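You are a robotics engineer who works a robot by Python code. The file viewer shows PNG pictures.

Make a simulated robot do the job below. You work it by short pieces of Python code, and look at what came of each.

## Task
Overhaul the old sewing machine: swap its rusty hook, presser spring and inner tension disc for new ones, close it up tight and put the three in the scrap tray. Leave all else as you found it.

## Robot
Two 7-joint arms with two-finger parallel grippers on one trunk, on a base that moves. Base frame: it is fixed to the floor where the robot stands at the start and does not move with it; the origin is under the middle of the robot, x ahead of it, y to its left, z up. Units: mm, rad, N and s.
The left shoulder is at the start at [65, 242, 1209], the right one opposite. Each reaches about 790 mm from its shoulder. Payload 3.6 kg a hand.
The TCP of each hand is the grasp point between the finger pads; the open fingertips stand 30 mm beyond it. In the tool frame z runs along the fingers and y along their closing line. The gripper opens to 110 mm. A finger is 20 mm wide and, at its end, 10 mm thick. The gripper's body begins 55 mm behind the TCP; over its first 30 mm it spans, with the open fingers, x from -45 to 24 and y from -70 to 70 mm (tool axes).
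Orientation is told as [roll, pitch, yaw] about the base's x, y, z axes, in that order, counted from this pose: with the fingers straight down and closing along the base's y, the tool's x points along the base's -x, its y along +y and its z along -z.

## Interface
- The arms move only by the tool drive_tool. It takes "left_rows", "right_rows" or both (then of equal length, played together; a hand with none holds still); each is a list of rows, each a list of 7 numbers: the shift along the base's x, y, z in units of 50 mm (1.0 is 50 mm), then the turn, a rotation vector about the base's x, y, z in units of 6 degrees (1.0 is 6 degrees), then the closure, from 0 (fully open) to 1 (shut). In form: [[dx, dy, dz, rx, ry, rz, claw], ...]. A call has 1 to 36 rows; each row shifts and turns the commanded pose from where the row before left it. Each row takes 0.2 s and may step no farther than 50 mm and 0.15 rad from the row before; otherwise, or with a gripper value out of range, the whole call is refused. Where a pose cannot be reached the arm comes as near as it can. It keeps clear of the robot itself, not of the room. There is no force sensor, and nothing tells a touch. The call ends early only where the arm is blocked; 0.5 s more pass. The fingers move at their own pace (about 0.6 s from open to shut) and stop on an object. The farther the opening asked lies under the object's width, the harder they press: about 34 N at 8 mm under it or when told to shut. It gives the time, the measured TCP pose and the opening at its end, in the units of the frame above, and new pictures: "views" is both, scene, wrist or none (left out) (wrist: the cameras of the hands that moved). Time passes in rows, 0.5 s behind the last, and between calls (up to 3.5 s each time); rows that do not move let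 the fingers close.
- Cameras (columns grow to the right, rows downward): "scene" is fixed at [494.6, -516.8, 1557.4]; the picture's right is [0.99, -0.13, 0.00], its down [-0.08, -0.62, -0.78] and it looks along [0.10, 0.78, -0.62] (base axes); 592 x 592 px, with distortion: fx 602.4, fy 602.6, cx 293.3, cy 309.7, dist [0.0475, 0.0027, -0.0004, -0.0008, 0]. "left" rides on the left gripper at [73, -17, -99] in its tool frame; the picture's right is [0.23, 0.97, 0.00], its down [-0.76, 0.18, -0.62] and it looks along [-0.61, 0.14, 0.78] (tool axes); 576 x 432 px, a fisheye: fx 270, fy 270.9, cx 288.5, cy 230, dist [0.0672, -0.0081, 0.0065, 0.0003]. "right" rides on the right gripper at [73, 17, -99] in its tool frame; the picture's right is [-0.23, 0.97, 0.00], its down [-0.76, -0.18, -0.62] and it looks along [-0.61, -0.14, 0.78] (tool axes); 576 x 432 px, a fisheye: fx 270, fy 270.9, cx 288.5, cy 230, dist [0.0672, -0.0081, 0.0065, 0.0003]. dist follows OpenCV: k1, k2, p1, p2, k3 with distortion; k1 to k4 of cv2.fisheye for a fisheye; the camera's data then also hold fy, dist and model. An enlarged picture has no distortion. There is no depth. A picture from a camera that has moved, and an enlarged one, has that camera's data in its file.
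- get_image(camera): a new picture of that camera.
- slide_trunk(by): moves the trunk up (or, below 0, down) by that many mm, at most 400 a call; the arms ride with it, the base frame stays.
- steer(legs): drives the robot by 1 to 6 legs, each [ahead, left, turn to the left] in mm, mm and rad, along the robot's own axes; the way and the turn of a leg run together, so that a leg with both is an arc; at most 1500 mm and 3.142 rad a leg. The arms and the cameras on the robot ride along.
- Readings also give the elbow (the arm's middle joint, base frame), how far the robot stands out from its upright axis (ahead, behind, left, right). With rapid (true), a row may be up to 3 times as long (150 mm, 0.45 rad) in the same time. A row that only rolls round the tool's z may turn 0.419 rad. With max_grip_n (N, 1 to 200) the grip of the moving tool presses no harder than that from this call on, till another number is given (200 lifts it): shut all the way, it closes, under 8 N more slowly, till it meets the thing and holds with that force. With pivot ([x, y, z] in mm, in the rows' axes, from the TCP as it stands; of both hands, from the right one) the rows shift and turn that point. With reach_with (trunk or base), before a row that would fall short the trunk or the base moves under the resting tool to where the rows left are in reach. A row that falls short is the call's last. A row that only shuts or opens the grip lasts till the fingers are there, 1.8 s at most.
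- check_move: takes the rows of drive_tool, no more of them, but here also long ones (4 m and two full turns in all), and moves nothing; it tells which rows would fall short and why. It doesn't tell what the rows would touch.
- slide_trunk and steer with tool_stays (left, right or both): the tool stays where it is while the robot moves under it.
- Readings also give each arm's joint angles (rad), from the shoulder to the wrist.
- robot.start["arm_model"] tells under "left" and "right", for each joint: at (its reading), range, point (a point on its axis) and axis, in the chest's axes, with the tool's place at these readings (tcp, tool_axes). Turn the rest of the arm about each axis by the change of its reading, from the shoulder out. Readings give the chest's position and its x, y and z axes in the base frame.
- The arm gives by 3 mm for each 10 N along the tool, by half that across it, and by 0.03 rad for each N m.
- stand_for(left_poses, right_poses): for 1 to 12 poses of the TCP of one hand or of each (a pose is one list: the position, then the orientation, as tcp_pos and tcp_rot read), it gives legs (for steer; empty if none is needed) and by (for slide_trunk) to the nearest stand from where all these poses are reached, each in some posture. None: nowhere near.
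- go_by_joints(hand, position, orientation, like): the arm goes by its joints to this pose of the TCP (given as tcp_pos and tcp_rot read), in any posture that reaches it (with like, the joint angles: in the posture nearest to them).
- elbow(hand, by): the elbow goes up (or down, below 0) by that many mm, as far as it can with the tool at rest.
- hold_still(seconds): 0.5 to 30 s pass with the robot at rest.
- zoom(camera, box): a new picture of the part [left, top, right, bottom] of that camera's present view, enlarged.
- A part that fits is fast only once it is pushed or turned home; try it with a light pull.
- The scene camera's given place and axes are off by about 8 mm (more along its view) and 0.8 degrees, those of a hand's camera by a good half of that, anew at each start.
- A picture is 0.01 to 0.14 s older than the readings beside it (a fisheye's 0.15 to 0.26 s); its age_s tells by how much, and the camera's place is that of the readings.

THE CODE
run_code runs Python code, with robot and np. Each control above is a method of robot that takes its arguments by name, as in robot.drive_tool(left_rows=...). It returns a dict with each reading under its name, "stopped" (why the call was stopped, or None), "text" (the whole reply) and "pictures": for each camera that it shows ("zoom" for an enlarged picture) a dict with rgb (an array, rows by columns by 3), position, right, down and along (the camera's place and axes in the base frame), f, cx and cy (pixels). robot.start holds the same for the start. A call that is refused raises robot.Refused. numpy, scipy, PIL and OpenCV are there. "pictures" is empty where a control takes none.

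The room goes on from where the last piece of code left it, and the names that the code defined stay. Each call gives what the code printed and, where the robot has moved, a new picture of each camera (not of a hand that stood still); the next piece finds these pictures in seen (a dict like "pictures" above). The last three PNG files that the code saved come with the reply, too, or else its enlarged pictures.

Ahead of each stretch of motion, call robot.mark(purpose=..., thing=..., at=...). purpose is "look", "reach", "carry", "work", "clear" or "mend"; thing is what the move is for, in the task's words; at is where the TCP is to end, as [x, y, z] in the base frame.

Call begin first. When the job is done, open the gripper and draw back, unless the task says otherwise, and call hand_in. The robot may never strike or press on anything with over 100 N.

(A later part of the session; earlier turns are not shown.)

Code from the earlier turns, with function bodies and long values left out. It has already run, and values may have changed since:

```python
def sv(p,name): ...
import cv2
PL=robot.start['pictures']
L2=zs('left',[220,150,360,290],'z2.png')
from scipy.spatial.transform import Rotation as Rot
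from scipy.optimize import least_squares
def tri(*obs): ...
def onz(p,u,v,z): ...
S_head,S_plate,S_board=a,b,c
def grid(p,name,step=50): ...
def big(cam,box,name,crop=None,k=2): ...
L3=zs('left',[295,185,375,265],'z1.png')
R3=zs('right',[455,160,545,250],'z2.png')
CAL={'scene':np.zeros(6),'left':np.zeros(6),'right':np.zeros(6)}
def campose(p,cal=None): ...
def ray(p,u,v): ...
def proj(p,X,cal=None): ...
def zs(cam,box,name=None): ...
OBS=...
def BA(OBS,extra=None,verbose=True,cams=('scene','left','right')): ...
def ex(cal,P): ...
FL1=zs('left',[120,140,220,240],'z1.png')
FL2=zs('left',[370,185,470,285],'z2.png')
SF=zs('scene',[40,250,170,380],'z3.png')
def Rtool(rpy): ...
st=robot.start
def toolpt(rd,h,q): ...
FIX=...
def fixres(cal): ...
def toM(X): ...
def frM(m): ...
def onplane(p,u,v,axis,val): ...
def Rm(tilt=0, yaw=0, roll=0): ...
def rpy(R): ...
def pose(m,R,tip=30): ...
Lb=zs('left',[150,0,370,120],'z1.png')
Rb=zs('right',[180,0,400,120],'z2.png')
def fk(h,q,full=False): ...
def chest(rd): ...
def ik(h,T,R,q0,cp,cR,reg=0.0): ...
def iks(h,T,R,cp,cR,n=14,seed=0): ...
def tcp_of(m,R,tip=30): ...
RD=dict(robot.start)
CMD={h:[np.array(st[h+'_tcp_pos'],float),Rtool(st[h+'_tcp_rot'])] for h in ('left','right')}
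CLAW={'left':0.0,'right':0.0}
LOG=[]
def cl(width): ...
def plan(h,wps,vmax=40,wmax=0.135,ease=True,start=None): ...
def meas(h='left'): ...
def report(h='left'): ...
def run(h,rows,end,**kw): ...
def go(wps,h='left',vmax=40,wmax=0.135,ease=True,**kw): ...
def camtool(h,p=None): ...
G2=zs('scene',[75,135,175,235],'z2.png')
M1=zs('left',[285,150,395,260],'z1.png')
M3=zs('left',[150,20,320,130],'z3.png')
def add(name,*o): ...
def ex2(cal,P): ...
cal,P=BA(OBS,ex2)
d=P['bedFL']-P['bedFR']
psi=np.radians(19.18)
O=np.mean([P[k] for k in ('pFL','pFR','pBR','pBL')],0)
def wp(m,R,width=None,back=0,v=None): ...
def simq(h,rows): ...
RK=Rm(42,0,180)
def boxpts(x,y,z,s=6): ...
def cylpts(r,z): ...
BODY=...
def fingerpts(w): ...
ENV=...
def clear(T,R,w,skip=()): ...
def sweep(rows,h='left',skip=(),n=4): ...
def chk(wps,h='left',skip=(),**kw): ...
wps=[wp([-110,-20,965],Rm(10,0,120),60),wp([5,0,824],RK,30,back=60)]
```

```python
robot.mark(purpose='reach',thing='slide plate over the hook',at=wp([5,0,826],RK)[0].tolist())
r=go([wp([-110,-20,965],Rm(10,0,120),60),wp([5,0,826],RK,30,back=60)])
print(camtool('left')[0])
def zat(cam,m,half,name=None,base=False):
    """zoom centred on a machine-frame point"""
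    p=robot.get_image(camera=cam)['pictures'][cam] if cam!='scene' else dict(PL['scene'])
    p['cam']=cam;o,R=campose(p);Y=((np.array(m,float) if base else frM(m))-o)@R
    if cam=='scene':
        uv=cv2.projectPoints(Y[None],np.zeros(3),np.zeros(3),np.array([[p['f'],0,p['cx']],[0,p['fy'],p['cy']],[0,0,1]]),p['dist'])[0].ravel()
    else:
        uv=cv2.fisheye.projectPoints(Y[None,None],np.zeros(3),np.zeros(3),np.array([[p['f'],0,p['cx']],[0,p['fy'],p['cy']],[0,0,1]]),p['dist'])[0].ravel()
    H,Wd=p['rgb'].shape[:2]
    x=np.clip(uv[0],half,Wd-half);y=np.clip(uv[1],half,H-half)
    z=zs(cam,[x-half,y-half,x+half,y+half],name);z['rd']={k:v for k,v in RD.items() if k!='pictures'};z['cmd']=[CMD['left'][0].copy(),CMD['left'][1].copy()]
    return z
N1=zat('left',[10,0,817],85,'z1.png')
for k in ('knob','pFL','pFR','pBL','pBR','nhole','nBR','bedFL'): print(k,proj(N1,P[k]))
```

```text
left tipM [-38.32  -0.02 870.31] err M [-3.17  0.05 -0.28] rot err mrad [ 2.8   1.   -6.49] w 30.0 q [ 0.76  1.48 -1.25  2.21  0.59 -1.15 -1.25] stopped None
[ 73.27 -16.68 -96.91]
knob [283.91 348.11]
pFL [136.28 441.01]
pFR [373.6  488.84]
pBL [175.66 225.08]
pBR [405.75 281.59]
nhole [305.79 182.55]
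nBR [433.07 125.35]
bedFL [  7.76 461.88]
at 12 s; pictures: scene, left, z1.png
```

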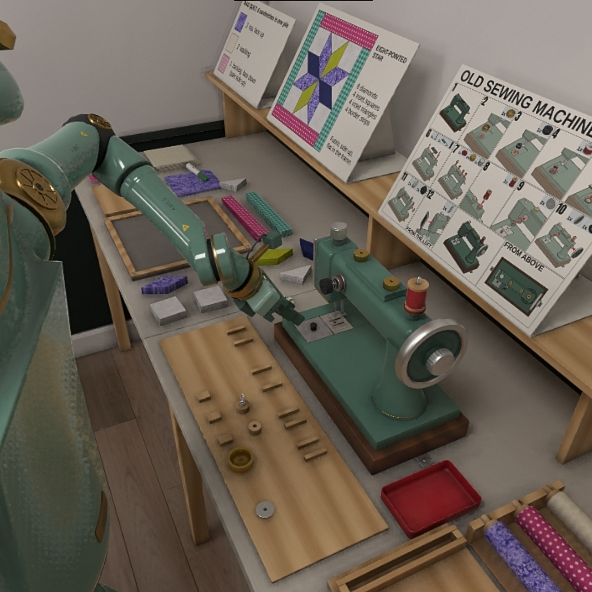

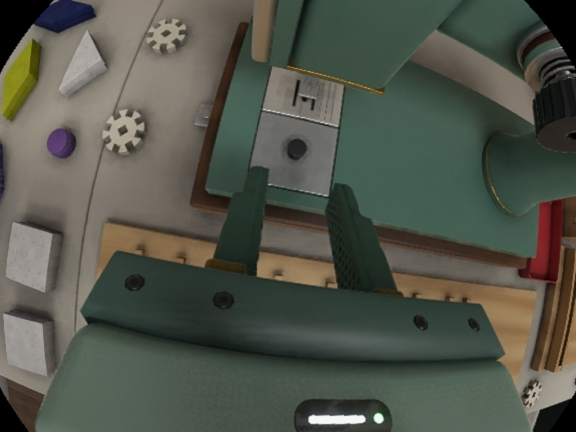

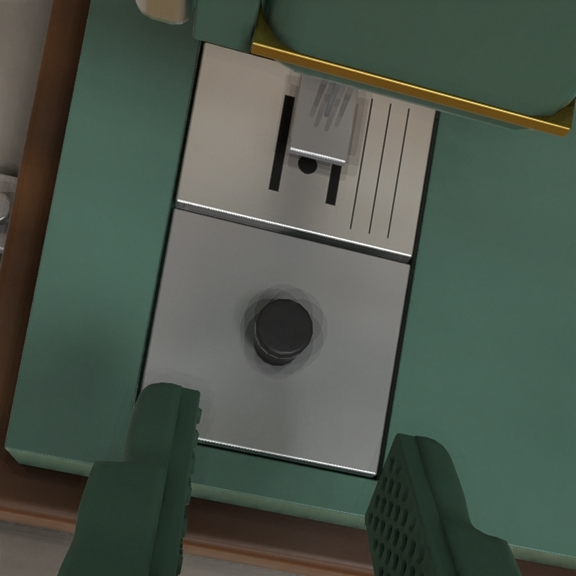

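```python
STN={}
def stkey(p): return (p['cam'],)+tuple(np.round(p['position'],1))+tuple(np.round(p['along'],3))
def campose(p,cal=None):
    cal=cal or CAL
    if '_R' not in p:
        R=np.stack([p['right'],p['down'],p['along']],1);U_,_,Vt=np.linalg.svd(R);p['_R']=U_@Vt;p['_k']=stkey(p)
    c=cal[p['cam']]+cal.get(p['_k'],0)
    return np.array(p['position'],float)+p['_R']@c[:3], p['_R']@Rot.from_rotvec(c[3:]/1000).as_matrix()
def BA(OBS,extra=None,verbose=True,ssig=(0.7,1.2)):
    names=[n for n in OBS if len(OBS[n])>1];cams=['scene','left','right']
    sts=sorted({stkey(o[0]) for n in names for o in OBS[n] if o[0]['cam']!='scene'})
    keys=cams+sts
    X0=np.array([tri(*OBS[n])[0] for n in names])
    def unpack(x):
        cal=dict(CAL)
        for i,c in enumerate(keys): cal[c]=x[6*i:6*i+6]
        return cal,dict(zip(names,x[6*len(keys):].reshape(-1,3)))
    pics={id(o[0]):o[0] for n in names for o in OBS[n]}
    def res(x):
        cal,P=unpack(x);r=[];ps={i:campose(p,cal) for i,p in pics.items()}
        for n in names:
            for p,u,v in OBS[n]:
                o,R=ps[id(p)];Y=(P[n]-o)@R
                sig=np.hypot(1.0,0.2*p['f']/Y[2])
                r+=[(p['cx']+p['f']*Y[0]/Y[2]-u)/sig,(p['cy']+p['f']*Y[1]/Y[2]-v)/sig]
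        for c in cams: r+=list(cal[c]/(np.array([5,5,10,8,8,8.]) if c=='scene' else np.array([3,3,5,5,5,5.])))
        for c in sts: r+=list(cal[c]/np.repeat(ssig,3))
        if extra: r+=list(extra(cal,P))
        return np.array(r)
    x0=np.concatenate([CAL.get(c,np.zeros(6)) for c in keys]+[X0.ravel()])
    s=least_squares(res,x0,loss='soft_l1',f_scale=2,max_nfev=25)
    cal,P=unpack(s.x)
    print('cost',s.cost)
    for c in keys: print(c[:4] if c not in cams else c,cal[c])
    if verbose:
        for n in names: print(n,toM(P[n]),[np.round(proj(p,P[n],cal)-[u,v],1).tolist() for p,u,v in OBS[n]])
    return cal,P
def fixres(cal):
    r=[];c0={k:cal[k] for k in ('scene','left','right')}
    for p,u,v,X in FIX:
        if p['cam']=='scene': r+=list((proj(p,X,c0)-[u,v])/(1.3*p['f']/np.linalg.norm(X-p['position'])));continue
        q=dict(p);campose(q,c0);dist=np.linalg.norm(X-p['position'])
        r+=list((proj(p,X,c0)-[u,v])/(0.8*p['f']/dist))
    return r
add('knob',(N1,284,326));add('pBL',(N1,176,209));add('pBR',(N1,410,264));add('pFR',(N1,376,476));add('nhole',(N1,307,165));add('bedFL',(N1,5,447));add('goldL',(N1,253,47));add('goldR',(N1,568,135))
cal,P=BA(OBS,ex2);CAL.update(cal)
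N2=zs('left',[476,0,576,160],'z2.png');N3=zs('left',[80,5,230,160],'z3.png');N4=zat('scene',[-40,0,880],60,'z1.png')
```

```text
cost 52.51289698927446
scene [ -2.45   0.71 -17.07   6.17  -3.74  -5.92]
left [-4.93 -2.1  -0.31 -7.78 -6.67 -0.31]
right [-2.78 -1.79 11.11 -1.44  0.97  0.75]
('left', np.float64(265.6), np.float64(304.5), np.float64(1245.9)) [ 0.32  0.01  0.29  0.11  0.54 -1.45]
('left', np.float64(427.1), np.float64(220.9), np.float64(1244.9)) [-0.03  0.19 -0.8  -0.49 -0.43  1.38]
('left', np.float64(565.2), np.float64(348.8), np.float64(1013.7)) [ 0.37  0.59  0.99 -0.38  0.   -0.06]
('right', np.float64(274.5), np.float64(16.3), np.float64(1268.0)) [ 0.43  0.21 -0.19 -0.19  0.31 -0.03]
hooktop [-230.19 -192.41  776.52] [[-1.3, 1.0], [-1.6, 1.0], [0.7, 0.6], [1.7, 0.4]]
springtop [-182.65  -85.37  797.13] [[0.2, -0.0], [0.4, 0.4], [0.1, -0.1], [-0.7, -0.8]]
holder2 [-182.88 -140.49  775.76] [[0.4, 0.1], [0.5, -0.1], [-0.3, -0.5]]
knob [  2.08  -0.32 828.85] [[-0.2, 2.3], [1.3, 1.9], [0.5, 1.4], [0.7, 2.3], [-0.2, 3.2]]
pFL [-25.38  30.41 817.68] [[1.4, -0.8], [-1.0, -0.6], [-1.2, -0.5], [1.9, -0.7]]
pFR [-25.77 -31.31 817.59] [[-0.9, 0.1], [-0.2, 0.3], [-0.6, 0.1], [-0.2, -0.6]]
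pBR [ 30.3  -31.08 817.66] [[0.0, 0.2], [0.0, 0.3], [-0.6, 1.0], [-1.0, 0.7]]
pBL [ 30.61  30.27 817.62] [[-0.7, -0.8], [-0.4, -1.6], [-1.0, -1.6], [-0.6, 1.3], [-0.2, -0.9]]
nBR [ 73.93 -31.54 817.6 ] [[0.1, -0.5], [0.7, -0.2], [-0.8, -0.3]]
nhole [ 49.77  -0.43 817.76] [[0.1, 1.0], [0.6, -0.6], [0.5, -0.1], [0.3, -0.4]]
bedFL [-36.52  59.74 817.56] [[-0.1, -0.6], [-0.5, -0.2], [-0.5, 0.1], [1.4, 0.0], [0.7, -0.1]]
bedFR [ -36.87 -289.92  817.37] [[-0.4, -2.7], [-2.7, 0.5]]
gear1 [ 15.51 166.07 766.64] [[0.1, -0.3], [-0.0, -0.1], [-0.2, -0.2]]
disc [-230.02 -291.13  767.61] [[1.1, -0.2], [0.0, -0.5], [0.5, -0.1], [-0.3, -1.2]]
boardBL [-74.7  164.72 760.12] [[-0.4, 0.1], [-0.1, 0.4]]
boltR [  43.48 -318.83  766.08] [[-0.3, 0.5], [0.6, 0.6]]
boardBR [ -75.69 -395.35  760.29] [[0.0, 0.2], [0.3, -0.1]]
nutF [-20.48 -70.22 971.14] [[-0.0, -0.1], [0.0, -0.0]]
goldR [ 14.7  -30.46 900.7 ] [[-0.8, -0.7], [-0.8, 0.3], [-0.2, -0.1], [-0.2, -1.6]]
goldL [ 14.18  19.35 901.54] [[-0.5, -0.4], [1.8, -0.5], [1.1, -0.5], [2.5, -0.0], [1.1, 1.3]]
floor1 [-433.48 -483.92   -0.01] [[-0.3, 0.3], [-0.1, 0.3], [0.2, -1.1]]
at 12 s; pictures: z2.png, z3.png, z1.png
```

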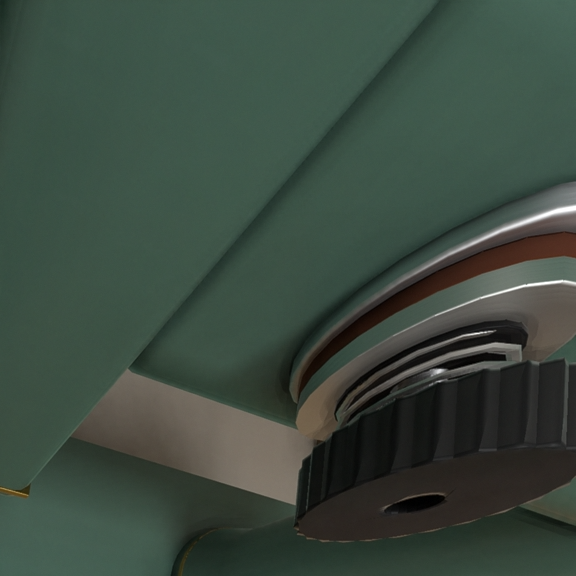

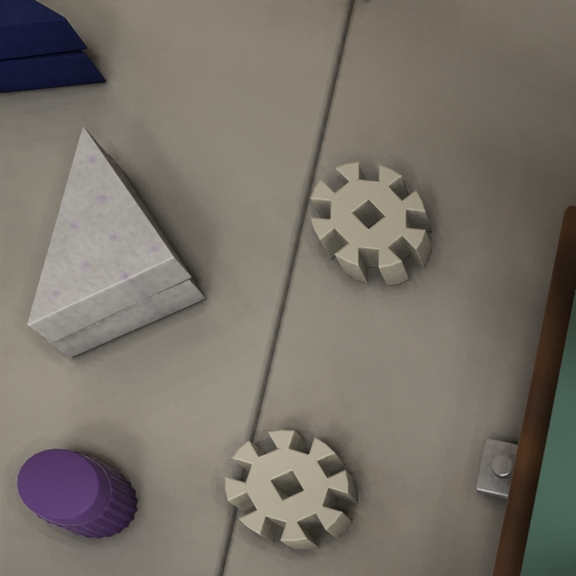

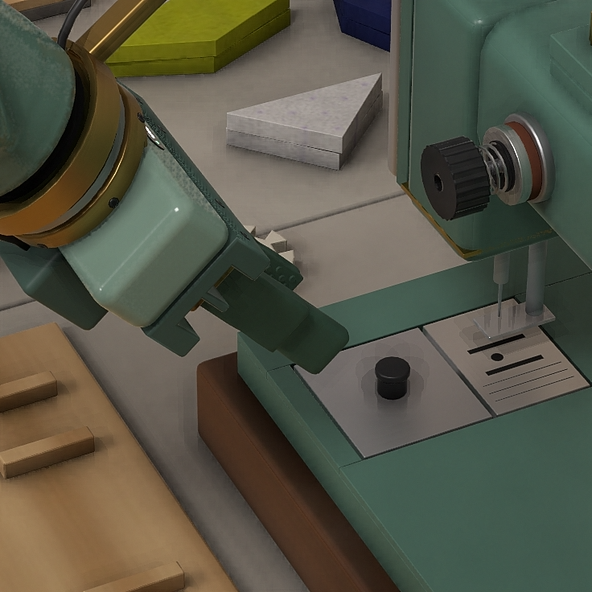

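```python
add('gear1',(N3,287,485));add('nutF',(N2,415,503));add('gear2',(N3,368,214),(L3,358,555),(R3,377,286));add('boltL',(N3,501,466),(L3,149,371),(M1,463,200))
F3=zs('left',[235,150,365,230],'z1.png')
```

```text
at 12 s; pictures: z1.png
```

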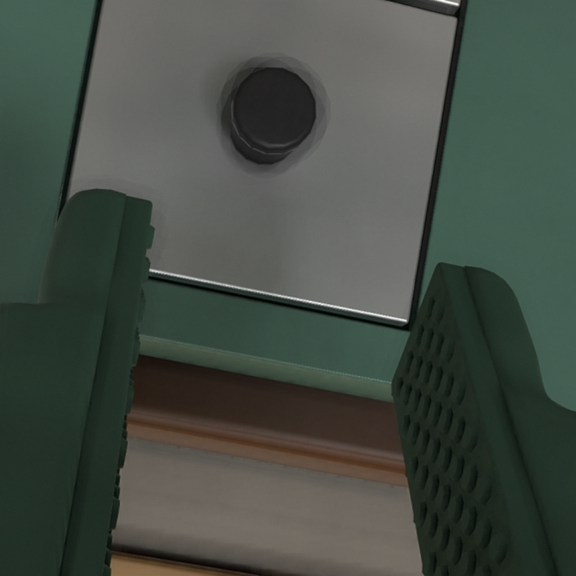

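```python
al=np.array([-73,17,94.]);al/=np.linalg.norm(al);ri=np.array([17,73,0.]);ri/=np.linalg.norm(ri);RN=np.stack([ri,np.cross(al,ri),al],1);print(RN.T.round(4))
tN=np.array([73,-17,-99.])
FING=[(FL1,466,145,1,-1,110.2),(FL1,464,306,-1,-1,110.2),(FL2,132,103,1,1,110.2),(FL2,60,229,-1,1,110.2),(F3,152,200,1,-1,30.0),(F3,440,262,1,1,30.0),(F3,391,389,-1,1,30.0)]
def fingres(c,e,hw):
    t=tN+RN@c[:3];R=RN@Rot.from_rotvec(c[3:]/1000).as_matrix();r=[]
    for p,u,v,sx,sy,w in FING:
        Y=(np.array([sx*hw,sy*(w/2+e),30])-t)@R
        r+=[(p['cx']+p['f']*Y[0]/Y[2]-u)*Y[2]/p['f'],(p['cy']+p['f']*Y[1]/Y[2]-v)*Y[2]/p['f']]
    return np.array(r)
s=least_squares(lambda x:np.concatenate([fingres(x[:6],x[6],x[7])/0.15,(x[3:6]-CAL['left'][3:])/2.,[(x[6]-0.7)/0.4,(x[7]-10)/0.3]]),np.r_[CAL['left'],0.7,10])
print(s.x,fingres(s.x[:6],*s.x[6:]))
s2=least_squares(lambda x:np.concatenate([fingres(x[:6],x[6],x[7])/0.15,(x[3:6])/20.,[(x[6]-0.7)/0.4,(x[7]-10)/0.3]]),np.r_[CAL['left'],0.7,10])
print(s2.x,fingres(s2.x[:6],*s2.x[6:]))
```

```text
[[ 0.23  0.97  0.  ]
 [-0.76  0.18 -0.62]
 [-0.61  0.14  0.78]]
[-5.03 -0.58 -9.77 -8.02 -6.88  3.41  4.23 10.66] [-0.09  0.03  0.02 -0.28  0.13 -0.01  0.01  0.25  0.32  0.26 -0.23 -0.15 -0.16 -0.1 ]
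[-5.99  0.98 -9.42  2.16 -1.57  6.84  4.22 10.6 ] [-0.09  0.09 -0.06 -0.17  0.05 -0.11  0.06  0.19  0.37  0.29 -0.22 -0.18 -0.1  -0.1 ]
at 12 s; pictures: none, as the robot has not moved
```

```python
def toolray(p,u,v,c=None):
    c=CAL['left'] if c is None else c
    t=tN+RN@c[:3];R=RN@Rot.from_rotvec(c[3:]/1000).as_matrix()
    d=R@np.array([(u-p['cx'])/p['f'],(v-p['cy'])/p['f'],1]);return t,d/np.linalg.norm(d)
def toolon(p,u,v,axis,val,c=None):
    t,d=toolray(p,u,v,c);return t+d*(val-t[axis])/d[axis]
for p,u,v,sx,sy,w in FING: print(w,sx,sy,toolon(p,u,v,2,30),toolon(p,u,v,0,10*sx))
print(F3['f'],F3['cx'],F3['cy'],N1['f'])
print(toolon(N1,199,391,2,30),toolon(N1,396,434,2,30),toolon(N1,365,517,2,30))
print(toolon(F3,126,196,2,30),toolon(F3,465,266,2,30),toolon(FL1,433,135,2,30),toolon(FL2,157,109,2,30))
T,R=meas('left')
N5=zat('scene',[-45,0,875],35,'z1.png')
for q in ([10,15,30],[-10,15,30],[10,25,30],[-10,25,30],[10,-15,30],[-10,-15,30]): print(q,proj(N5,T+R@np.array(q,float)))
```

```text
110.2 1 -1 [ 10.1 -56.   30. ] [ 10.   -56.05  30.2 ]
110.2 -1 -1 [-10.28 -56.04  30.  ] [-10.   -55.92  29.57]
110.2 1 1 [10.47 55.14 30.  ] [10.   55.71 30.94]
110.2 -1 1 [-9.21 55.17 30.  ] [-10.    55.91  31.22]
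30.0 1 -1 [ 10.4  -18.75  30.  ] [ 10.   -18.73  30.81]
30.0 1 1 [10.25 17.94 30.  ] [10.  18.1 30.5]
30.0 -1 1 [-9.72 17.92 30.  ] [-10.    18.05  30.43]
1147.6 235.0 465.1 790.7
[ 10.24 -18.91  30.  ] [ 9.97 17.57 30.  ] [-8.89 17.71 30.  ]
[ 10.21 -21.9   30.  ] [10.42 21.18 30.  ] [ 10.45 -59.47  30.  ] [10.37 58.48 30.  ]
[10, 15, 30] [387.96 306.21]
[-10, 15, 30] [326.21 372.26]
[10, 25, 30] [408.41 332.25]
[-10, 25, 30] [346.21 398.64]
[10, -15, 30] [328.15 230.06]
[-10, -15, 30] [267.72 295.09]
at 12 s; pictures: z1.png
```

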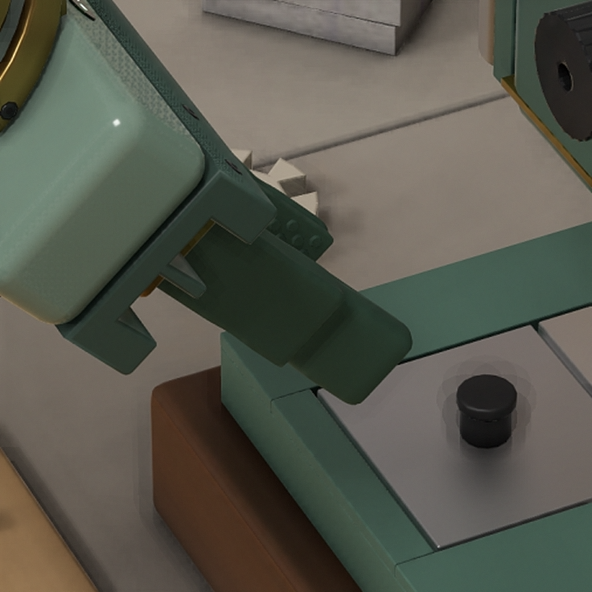

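```python
rd0=LOG[0][2]
def fit_y(p,rd,pts,h='left'):
    T=np.array(rd[h+'_tcp_pos']);R=Rtool(rd[h+'_tcp_rot'])
    for u,v in pts:
        o,d=ray(p,u,v);o=R.T@(o-T);d=R.T@d;print((u,v),o+d*(30-o[2])/d[2])
fit_y(G2,rd0,[(296,341),(371,337),(242,565),(331,560)])
print();fit_y(N5,RD,[(334,239),(417,342),(356,410)])
print();fit_y(SF,st,[(289,238),(375,234),(222,564),(320,557)],'right')
p=robot.get_image(camera='left');print(p['text'])
F4=zs('left',[195,200,415,330],'z1.png')
```

```text
(296, 341) [ 8.07 53.46 30.  ]
(371, 337) [-11.83  53.58  30.  ]
(242, 565) [  9.73 -65.09  30.  ]
(331, 560) [-11.61 -65.11  30.  ]

(334, 239) [  9.79 -11.69  30.  ]
(417, 342) [10.16 28.92 30.  ]
(356, 410) [-9.79 29.53 30.  ]

(289, 238) [10.34 56.07 30.  ]
(375, 234) [-11.38  55.23  30.  ]
(222, 564) [ 10.26 -64.24  30.  ]
(320, 557) [-11.11 -64.52  30.  ]
taken
at 12 s; pictures: z1.png
```

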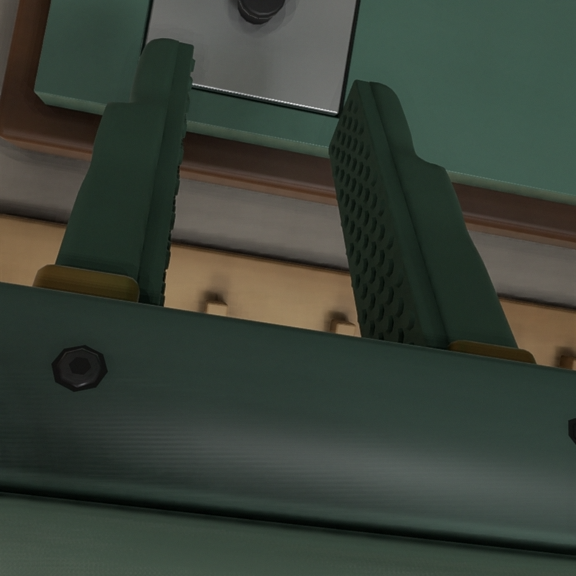

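```python
print(toolon(F4,193,45,2,30),toolon(F4,357,80,2,30),toolon(F4,329,150,2,30),F4['age_s'],F3['age_s'],N1['age_s'])
r=robot.hold_still(seconds=0.5);print(r['text'])
F5=zs('left',[235,150,365,230],'z1.png');print(F5['position'],F3['position'],F5['along'],F3['along'])
```

```text
[ 10.23 -18.88  30.  ] [10.14 18.2  30.  ] [-9.43 17.97 30.  ] 0.212 0.212 0.212
clock: 12.0
left_tcp_pos: [580.3, 336.8, 892.6]
left_tcp_rot: [-0.004, 0.733, -2.814]
left_width: 30.0
left_joint angles: [0.761, 1.475, -1.255, 2.211, 0.593, -1.154, -1.248]
left_elbow: [267.3, 465.7, 1167.0]
right_tcp_pos: [400.3, -413.8, 801.3]
right_tcp_rot: [0.001, 0.0, 0.003]
right_width: 110.1
right_joint angles: [1.372, 1.37, -2.187, 2.335, -2.688, 1.18, -2.234]
right_elbow: [303.4, -626.0, 1159.8]
trunk travel left (down, up): [-322.0, 441.0]
robot x, y, heading: [163.8, -82.9, 0.004]
stands out: [454.0, 327.0, 617.0, 613.0]
chest position: [208.2, -84.8, 1209.7]
chest axes: [[0.9917, 0.0014, -0.1285], [-0.0014, 1.0, 0.0], [0.1285, 0.0002, 0.9917]]
[ 565.2  348.8 1013.7] [ 565.2  348.8 1013.7] [ 0.11 -0.11 -0.99] [ 0.11 -0.11 -0.99]
at 12 s; pictures: scene, z1.png
```

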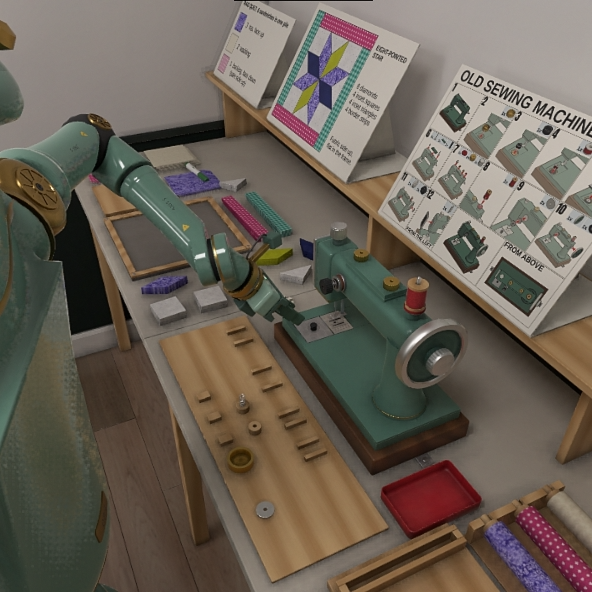

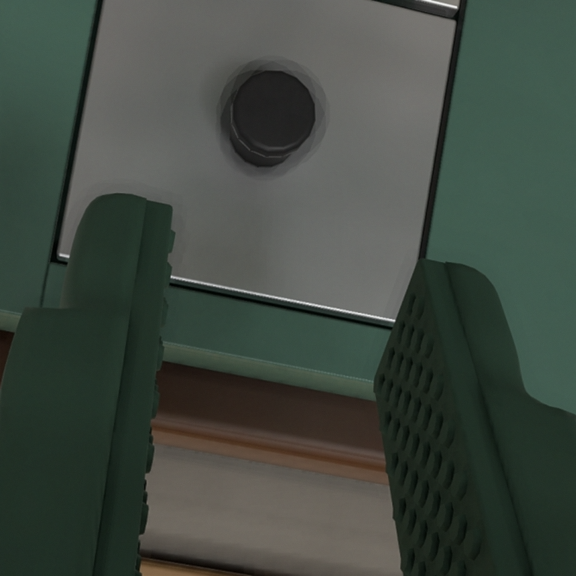

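```python
RD.update(r)
oldN=(N1,N2,N3)
def retake(p,box):
    return zs('left',box)
N1=zat('left',[10,0,817],85,'z1.png');N2=zs('left',[476,0,576,160],'z2.png');N3=zs('left',[80,5,230,160],'z3.png')
# carry the picks over by patch matching
def match(p,u,v,q,guess=None,r=14,s=14):
    a=cv2.cvtColor(p['rgb'],cv2.COLOR_RGB2GRAY).astype(np.float32);b=cv2.cvtColor(q['rgb'],cv2.COLOR_RGB2GRAY).astype(np.float32)
    if guess is None: guess=((u-p['cx'])/p['f']*q['f']+q['cx'],(v-p['cy'])/p['f']*q['f']+q['cy'])
    t=cv2.getRectSubPix(a,(2*r+1,2*r+1),(float(u),float(v)));w=cv2.getRectSubPix(b,(2*(r+s)+1,)*2,(float(guess[0]),float(guess[1])))
    c=cv2.matchTemplate(w,t,cv2.TM_CCOEFF_NORMED);c=cv2.resize(c,None,fx=5,fy=5,interpolation=cv2.INTER_CUBIC);_,mx,_,loc=cv2.minMaxLoc(c)
    return guess[0]+(loc[0]-2)/5-s,guess[1]+(loc[1]-2)/5-s,mx
for n in OBS:
    for i,(p,u,v) in enumerate(OBS[n]):
        for o_,q in zip(oldN,(N1,N2,N3)):
            if p is o_:
                a_,b_,mx=match(p,u,v,q);print(n,u,v,round(a_,1),round(b_,1),round(mx,2));OBS[n][i]=(q,a_,b_)
FING[4:]=[(F5,172,205,1,-1,30.0),(F5,420,258,1,1,30.0),(F5,374,386,-1,1,30.0)]
FIXS=[f for f in FIX if f[0]['cam']!='left']
def ex2(cal,P):
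    global FIX
    FIX=FIXS
    return ex(cal,P)+fixres(cal)+[P['floor1'][2]/1.0]+list(fingres(cal['left'],0.7,10)/0.2)
cal,P=BA(OBS,ex2);CAL.update(cal);print(fingres(CAL['left'],0.7,10))
```

```text
knob 284 326 285.6 331.3 0.51
pFR 376 476 371.8 479.1 0.95
pBR 410 264 412.8 269.4 1.0
pBL 176 209 179.3 214.7 1.0
nhole 307 165 309.9 170.9 1.0
bedFL 5 447 9.3 451.8 1.0
gear1 287 485 287.8 486.6 1.0
nutF 415 503 409.4 506.4 1.0
goldR 568 135 568.8 142.4 0.98
goldL 253 47 256.0 55.1 0.88
gear2 368 214 368.4 216.2 1.0
boltL 501 466 501.2 467.4 0.99
cost 61.56655357684809
scene [ -3.28   1.39 -16.41   6.77  -3.18  -3.49]
left [-4.79 -1.61 -0.4  -6.48 -6.21  2.89]
right [-2.8  -1.6  11.14  0.31  0.87  2.4 ]
('left', np.float64(265.6), np.float64(304.5), np.float64(1245.9)) [ 0.14  0.09  0.2   0.07  0.52 -2.01]
('left', np.float64(427.1), np.float64(220.9), np.float64(1244.9)) [-0.29 -0.02 -0.55 -0.22 -0.83  0.79]
('left', np.float64(565.2), np.float64(348.8), np.float64(1013.7)) [ 0.19  0.25  0.78 -0.32  0.24  0.05]
('right', np.float64(274.5), np.float64(16.3), np.float64(1268.0)) [ 0.44  0.06 -0.21 -0.01  0.3   0.12]
hooktop [-230.77 -191.74  776.56] [[-1.3, 1.1], [-1.8, 1.2], [0.9, 0.5], [1.5, 0.5]]
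springtop [-183.02  -84.85  797.17] [[0.1, 0.1], [0.4, 0.6], [0.2, -0.2], [-0.8, -0.7]]
holder2 [-183.37 -139.94  775.82] [[0.4, 0.1], [0.7, -0.1], [-0.5, -0.4]]
knob [  1.83  -0.19 828.78] [[-0.3, 2.3], [1.3, 1.8], [0.5, 1.2], [0.7, 2.2], [-0.1, 2.7]]
pFL [-25.48  30.62 817.62] [[1.5, -0.7], [-1.0, -0.6], [-1.3, -0.6], [2.0, -0.7]]
pFR [-25.92 -30.63 817.28] [[-1.3, -0.5], [0.8, 0.1], [0.7, 0.0], [3.6, -0.4]]
pBR [ 29.91 -31.16 817.64] [[0.1, 0.4], [-0.3, 0.3], [-1.0, 1.1], [-2.0, 0.6]]
pBL [ 30.39  30.2  817.6 ] [[-0.5, -0.6], [-0.8, -1.7], [-1.4, -1.6], [-0.9, 1.2], [-0.9, -1.1]]
nBR [ 73.55 -31.57 817.5 ] [[0.1, -0.6], [0.6, -0.2], [-0.8, -0.3]]
nhole [ 49.43  -0.58 817.75] [[0.2, 1.2], [0.2, -0.6], [0.0, -0.1], [-0.4, -0.5]]
bedFL [-36.6   59.81 817.55] [[0.1, -0.3], [-1.0, -0.4], [-0.9, 0.1], [1.0, -0.0], [-0.5, -0.4]]
bedFR [ -37.81 -289.7   817.28] [[-0.5, -2.7], [-2.8, 0.7]]
gear1 [ 15.63 166.36 766.74] [[0.1, -0.5], [-0.0, -0.2], [-0.3, -0.2], [0.1, -0.1]]
disc [-230.78 -290.36  767.5 ] [[1.0, -0.1], [-0.1, -0.3], [0.7, -0.3], [-0.3, -1.0]]
boardBL [-74.48 165.25 760.09] [[-0.2, 0.2], [0.0, 0.3]]
boltR [  42.52 -318.57  765.65] [[-0.3, 0.5], [0.6, 0.6]]
boardBR [ -76.84 -394.88  760.12] [[-0.1, 0.1], [0.2, 0.1]]
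nutF [-20.58 -70.27 971.08] [[0.2, 0.5], [0.6, -0.5], [-0.1, 1.1]]
goldR [ 14.33 -30.57 900.65] [[-0.9, -1.0], [-1.1, 0.4], [-0.4, -0.2], [-0.3, -2.4]]
goldL [ 13.85  19.16 901.61] [[-0.8, -0.8], [1.4, -0.4], [0.8, -0.7], [2.3, -0.2], [0.9, 0.6]]
floor1 [-435.53 -481.21    0.  ] [[-0.3, 0.4], [-0.3, 0.3], [0.2, -1.3]]
gear2 [137.59 158.22 766.3 ] [[0.6, 0.2], [0.2, -0.2], [0.5, 0.4]]
boltL [ 45.17  86.83 762.53] [[0.7, 0.4], [0.8, 0.6], [-0.1, -0.3]]
[-0.08  0.01 -0.   -0.31  0.06  0.05 -0.03  0.27  0.21  0.14 -0.01 -0.08 -0.15 -0.12]
at 12 s; pictures: z1.png, z2.png, z3.png
```

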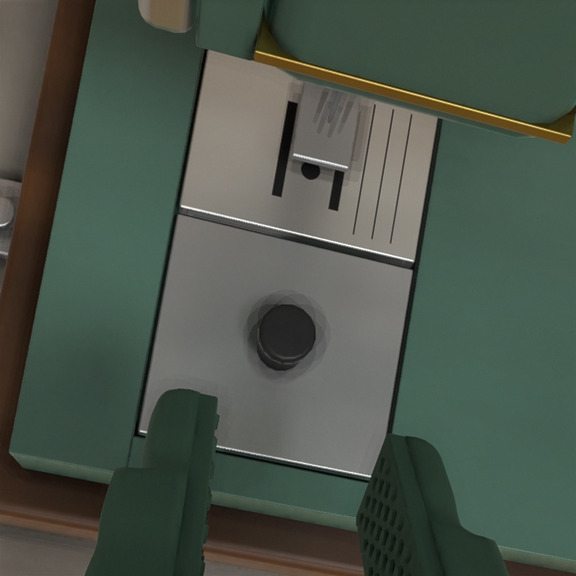

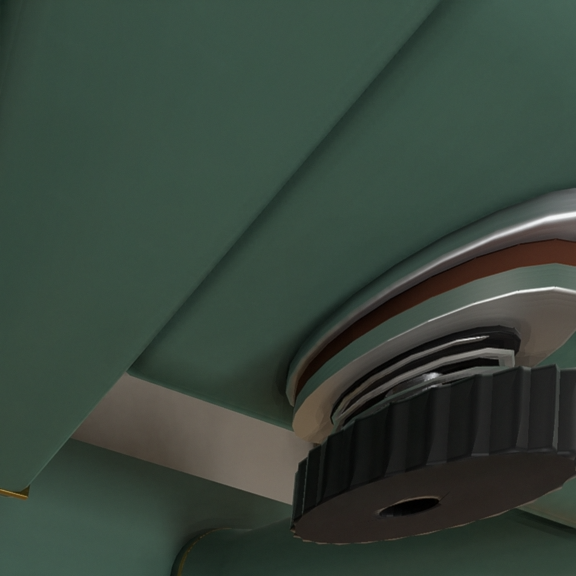

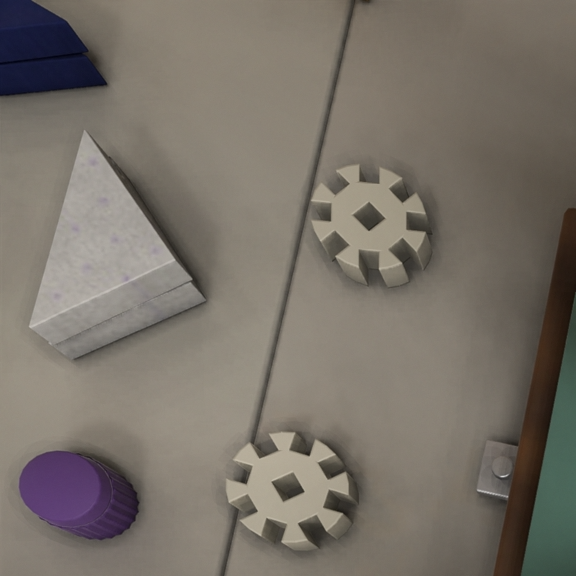

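```python
OBS['pFR'][-1]=(N1,379,481);OBS['knob'][-1]=(N1,287,333);add('pFL',(N1,139,432))
import io,contextlib
with contextlib.redirect_stdout(io.StringIO()): cal,P=BA(OBS,ex2)
CAL.update(cal)
d=P['bedFL']-P['bedFR'];psi=np.arctan2(-d[0],d[1]);print(np.degrees(psi))
U=np.array([np.cos(psi),np.sin(psi),0]);W=np.array([-np.sin(psi),np.cos(psi),0])
O=np.mean([P[k] for k in ('pFL','pFR','pBR','pBL')],0);O[2]=0
for k in P: print(k,toM(P[k]))
def truepose(p):
    o,Rc=campose(p);c=CAL['left'];t=tN+RN@c[:3];Rmn=RN@Rot.from_rotvec(c[3:]/1000).as_matrix()
    R=Rc@Rmn.T;return [o-R@t,R]
def vM(v): return np.array([v@U,v@W,v[2]])
def sync(p=None,show=True):
    if p is None: p=robot.get_image(camera='left')['pictures']['left'];p['cam']='left'
    T,R=truepose(p);Tc,Rc=CMD['left']
    if show: print('cam-based tip',toM(T+30*R[:,2]),'minus cmd',vM(T-Tc),'rot',1000*vM(Rot.from_matrix(R@Rc.T).as_rotvec()))
    return T,R
def plan(h,wps,vmax=40,wmax=0.135,ease=True,start=None,settle=1):
    T,R=(start or CMD[h]);c=CLAW[h];segs=[]
    for w in wps:
        T1=np.array(w[0],float);R1=w[1];c1=c if len(w)<3 or w[2] is None else w[2];v=w[3] if len(w)>3 else vmax
        rv=Rot.from_matrix(R1@R.T).as_rotvec()
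        dur=max(np.linalg.norm(T1-T)/v,np.linalg.norm(rv)/wmax,1e-6)
        segs.append((T,R,c,T1,rv,c1,dur));T,R,c=T1,R1,c1
    tot=sum(s[-1] for s in segs)
    n=max(int(np.ceil(tot+(1 if ease and tot>2 else 0))),1);wt=np.ones(n)
    if ease and tot>2: wt[0]=wt[-1]=0.5
    ts=np.cumsum(wt)/wt.sum()*tot
    rows=[];Tp,Rp=(start or CMD[h])
    for t in ts:
        for s in segs:
            if t<=s[-1]+1e-9 or s is segs[-1]: break
            t-=s[-1]
        f=min(t/s[-1],1);Tn=s[0]+f*(s[3]-s[0]);Rn=Rot.from_rotvec(f*s[4]).as_matrix()@s[1]
        rows.append([float(x) for x in (*((Tn-Tp)/50),*(Rot.from_matrix(Rn@Rp.T).as_rotvec()/np.radians(6)),s[5])]);Tp,Rp=Tn,Rn
    rows+=[[0.]*6+[c]]*settle
    return rows,(T,R,c)
def grip(width,h='left',**kw):
    c=cl(width);return run(h,[[0.]*6+[c]],(*CMD[h],c),**kw)
CMD['left']=list(sync(N1))
RK=Rm(42,0,180)
robot.mark(purpose='reach',thing='slide plate over the hook',at=wp([5,0,826],RK)[0].tolist())
r=go([wp([5,0,826],RK,None,back=12),wp([5,0,826],RK,None,v=8)],vmax=25)
sync();A1=zat('left',[8,0,817],100,'z1.png');A2=zat('scene',[0,0,825],35,'z2.png')
for k in ('knob','pFL','pFR','pBL','pBR','nhole'): print(k,proj(A1,P[k]))
```

```text
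18.962940774190425
hooktop [-231.93 -192.11  776.99]
springtop [-184.63  -85.1   797.61]
holder2 [-184.77 -140.16  776.28]
knob [ -0.45   0.08 829.43]
pFL [-27.88  30.74 818.28]
pFR [-28.09 -30.87 818.12]
pBR [ 27.87 -30.57 818.2 ]
pBL [ 28.11  30.7  818.19]
nBR [ 71.42 -30.93 818.12]
nhole [ 47.24   0.06 818.32]
bedFL [-38.87  60.03 818.12]
bedFR [ -38.87 -289.32  817.89]
gear1 [ 12.84 166.59 767.43]
disc [-231.57 -290.68  767.98]
boardBL [-77.22 165.13 760.78]
boltR [  41.49 -317.82  766.32]
boardBR [ -77.44 -394.54  760.79]
nutF [-22.24 -69.74 971.11]
goldR [ 12.42 -29.98 900.88]
goldL [ 11.69  19.65 901.97]
floor1 [-435.33 -482.82    0.02]
gear2 [134.52 158.83 767.11]
boltL [ 42.67  87.26 763.16]
cam-based tip [-38.82  -0.28 868.14] minus cmd [-1.76 -0.66 -2.43] rot [ 2.35  1.08 -2.72]
left tipM [  6.03   0.15 826.51] err M [1.03 0.1  0.51] rot err mrad [ 2.8  1.  -0.7] w 30.0 q [ 0.76  1.33 -1.26  1.97  0.56 -1.04 -1.35] stopped None
cam-based tip [  6.74   0.76 827.05] minus cmd [1.74 0.72 1.05] rot [ 2.57 -0.07 -0.61]
knob [287.52 332.64]
pFL [120.19 437.2 ]
pFR [390.29 482.75]
pBL [165.46 188.11]
pBR [425.95 245.08]
nhole [312.82 136.03]
at 13 s; pictures: scene, left, z1.png, z2.png
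```

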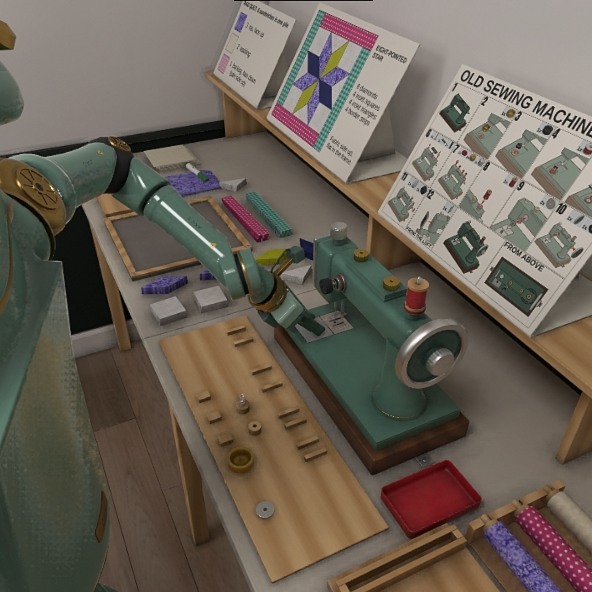

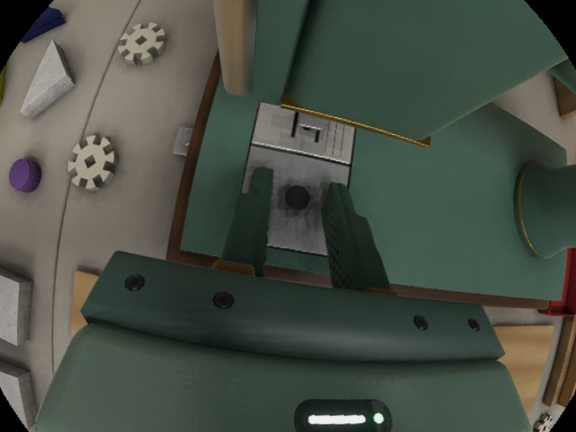

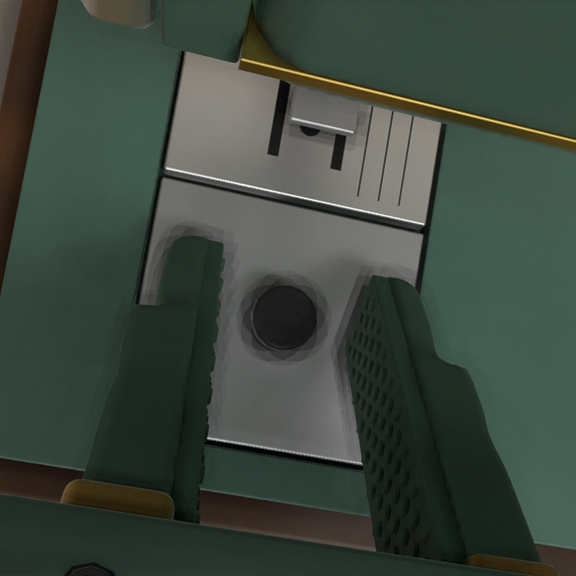

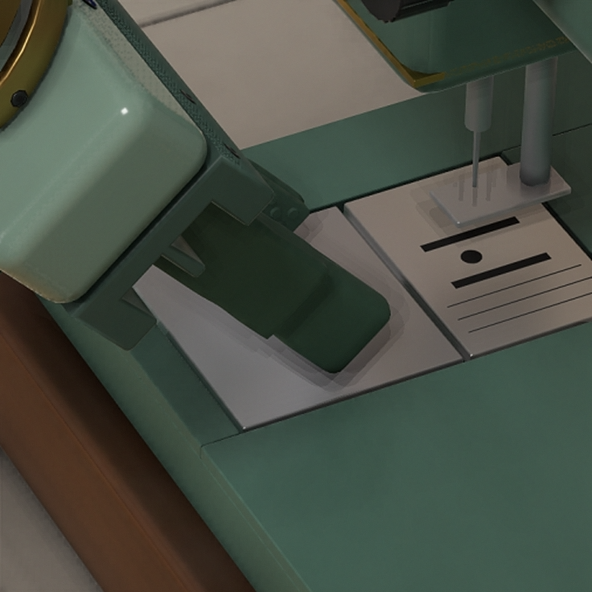

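```python
def locate(picks,sig=(2.0,2.5),show=True):
    """picks: (picture, landmark name or base point, u, v), all from one stop"""
    p0=picks[0][0];campose(p0);k=p0['_k']
    def res(x):
        cal=dict(CAL);cal[k]=x;r=[]
        for p,n,u,v in picks:
            X=P[n] if isinstance(n,str) else n
            r+=list((proj(p,X,cal)-[u,v])/np.hypot(1,0.2*p['f']/np.linalg.norm(X-p['position'])))
        return np.r_[r,x/np.repeat(sig,3)]
    s=least_squares(res,np.zeros(6),loss='soft_l1',f_scale=2);CAL[k]=s.x
    if show: print('station',s.x,'res',s.fun[:-6].round(1))
    return sync(p0,show)
locate([(A1,'knob',284,317),(A1,'pBL',162,178),(A1,'pBR',423,235),(A1,'nhole',310,125),(A1,'goldL',240,66)])
A3=zs('left',[50,10,210,200],'z1.png')
for k in ('gear1','gear2','boltL'): print(k,proj(A3,P[k]))
cp_,cR_=chest(RD);T,Rt=fk('left',RD['left_joint angles']);print('fk',toM(cp_+cR_@(T+30*Rt[:,2])))
```

```text
station [ 0.92  2.46 -0.8  -1.37 -1.27  0.09] res [-0.1  2.4  0.5 -0.6 -0.6 -0.6 -0.4  0.4  0.5 -0.5]
cam-based tip [  4.19  -0.32 827.79] minus cmd [-0.77 -0.38  1.82] rot [ 3.59  1.47 -0.85]
gear1 [289.34 488.48]
gear2 [373.94 213.38]
boltL [509.95 464.48]
fk [  4.18   1.46 827.95]
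at 13 s; pictures: z1.png
```

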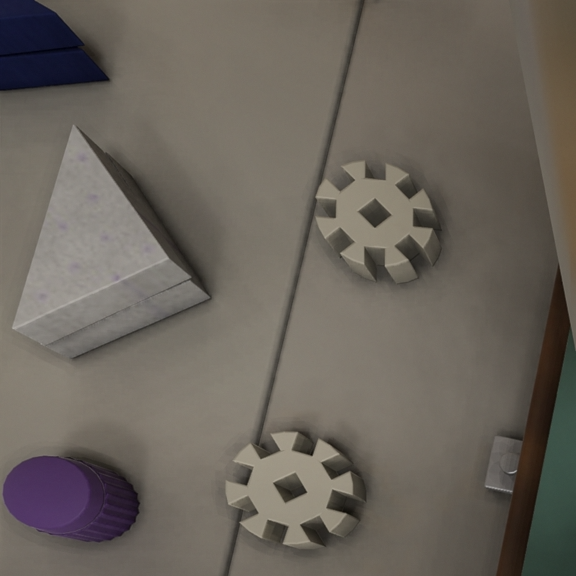

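```python
add('gear1',(A3,290,487));add('gear2',(A3,375,213));add('boltL',(A3,510,463))
for n,u,v in (('knob',284,317),('pBL',162,178),('pBR',423,235),('nhole',310,125),('goldL',240,66)): add(n,(A1,u,v))
CMD['left']=list(sync(A1))
r=go([wp([5.2,0,826.6],RK)],**{})
r=grip(0)
A4=zat('left',[8,0,817],100,'z1.png')
PLATE_AT=[CMD['left'][0].copy(),CMD['left'][1].copy()]
robot.mark(purpose='carry',thing='slide plate',at=wp([5.2,0,842],RK)[0].tolist())
r=go([wp([5.2,0,842],RK)],vmax=6)
A5=zat('scene',[0,0,825],35,'z2.png');A6=zat('left',[8,0,832],100,'z3.png')
```

```text
cam-based tip [  4.19  -0.32 827.79] minus cmd [-0.77 -0.38  1.82] rot [ 3.59  1.47 -0.85]
left tipM [  6.02   0.01 826.47] err M [ 0.87  0.2  -0.09] rot err mrad [-6.29 -0.01 -2.72] w 30.0 q [ 0.76  1.33 -1.25  1.96  0.56 -1.02 -1.35] stopped None
left tipM [  6.11   0.37 826.58] err M [0.93 0.39 0.01] rot err mrad [-2.45  0.25  1.62] w 12.4 q [ 0.76  1.33 -1.25  1.97  0.55 -1.03 -1.35] stopped None
left tipM [  5.44   0.88 840.65] err M [ 0.31  1.02 -1.29] rot err mrad [-6.62  0.92 -0.72] w 12.4 q [ 0.78  1.36 -1.24  2.    0.6  -1.04 -1.37] stopped None
at 16 s; pictures: scene, left, z1.png, z2.png, z3.png
```

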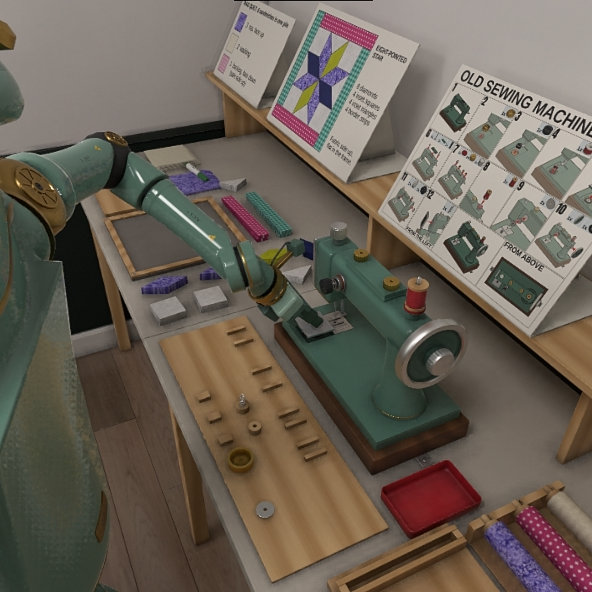

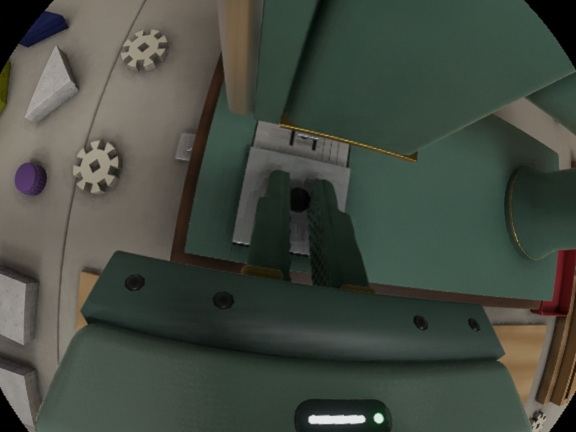

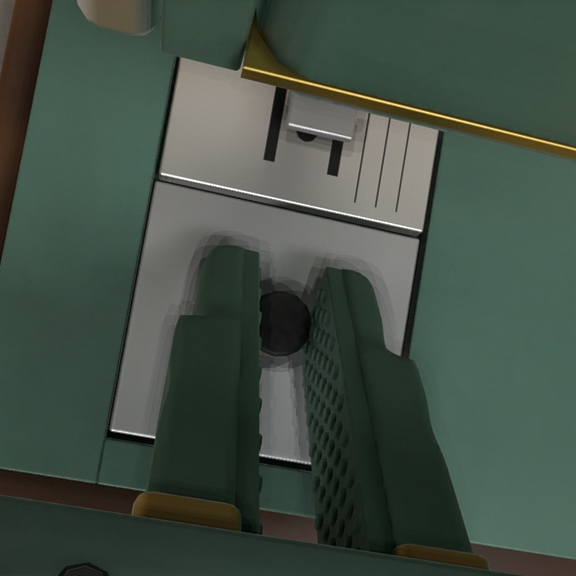

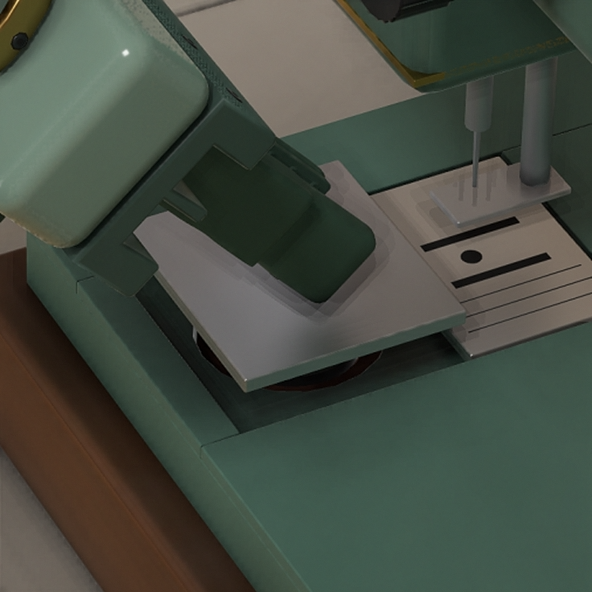

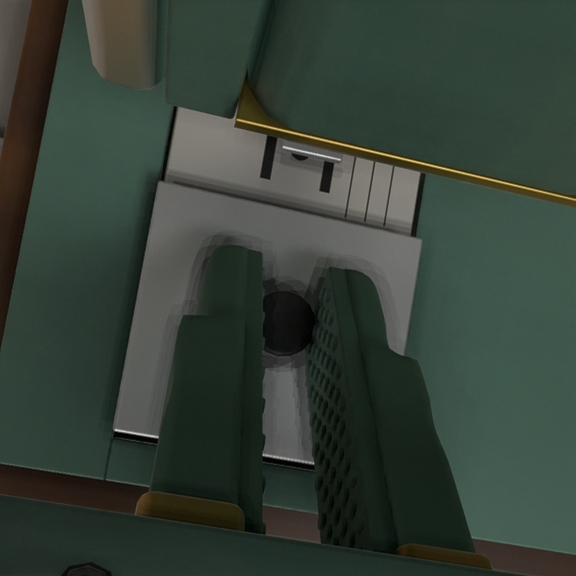

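```python
wps=[wp([-60,20,852],RK),wp([-110,104,800],RK)]
if chk(wps,vmax=30):
    robot.mark(purpose='carry',thing='slide plate',at=wp([-110,104,780],RK)[0].tolist())
    r=go(wps,vmax=30);sync()
B1=zat('scene',[0,0,815],25,'z1.png');B2=zat('left',[0,0,815],50,'z2.png');B3=zat('scene',[-115,104,775],40,'z3.png')
```

```text
8 rows: every row is in reach
clearance [(20.2, ('fing', 'bed'), 1), (25.1, ('cam', 'head'), 1), (33.0, ('fing', 'table'), 7), (36.5, ('fing', 'base'), 1)]
left tipM [-112.17  103.96  798.15] err M [-2.1   0.03 -1.79] rot err mrad [-5.21  1.41  1.62] w 12.4 q [ 0.5   1.65 -1.45  2.1  -0.11 -0.81 -0.8 ] stopped None
cam-based tip [-109.05  104.66  798.71] minus cmd [ 1.01  0.81 -1.23] rot [-6.45  2.82 -0.56]
at 17 s; pictures: scene, left, z1.png, z2.png, z3.png
```

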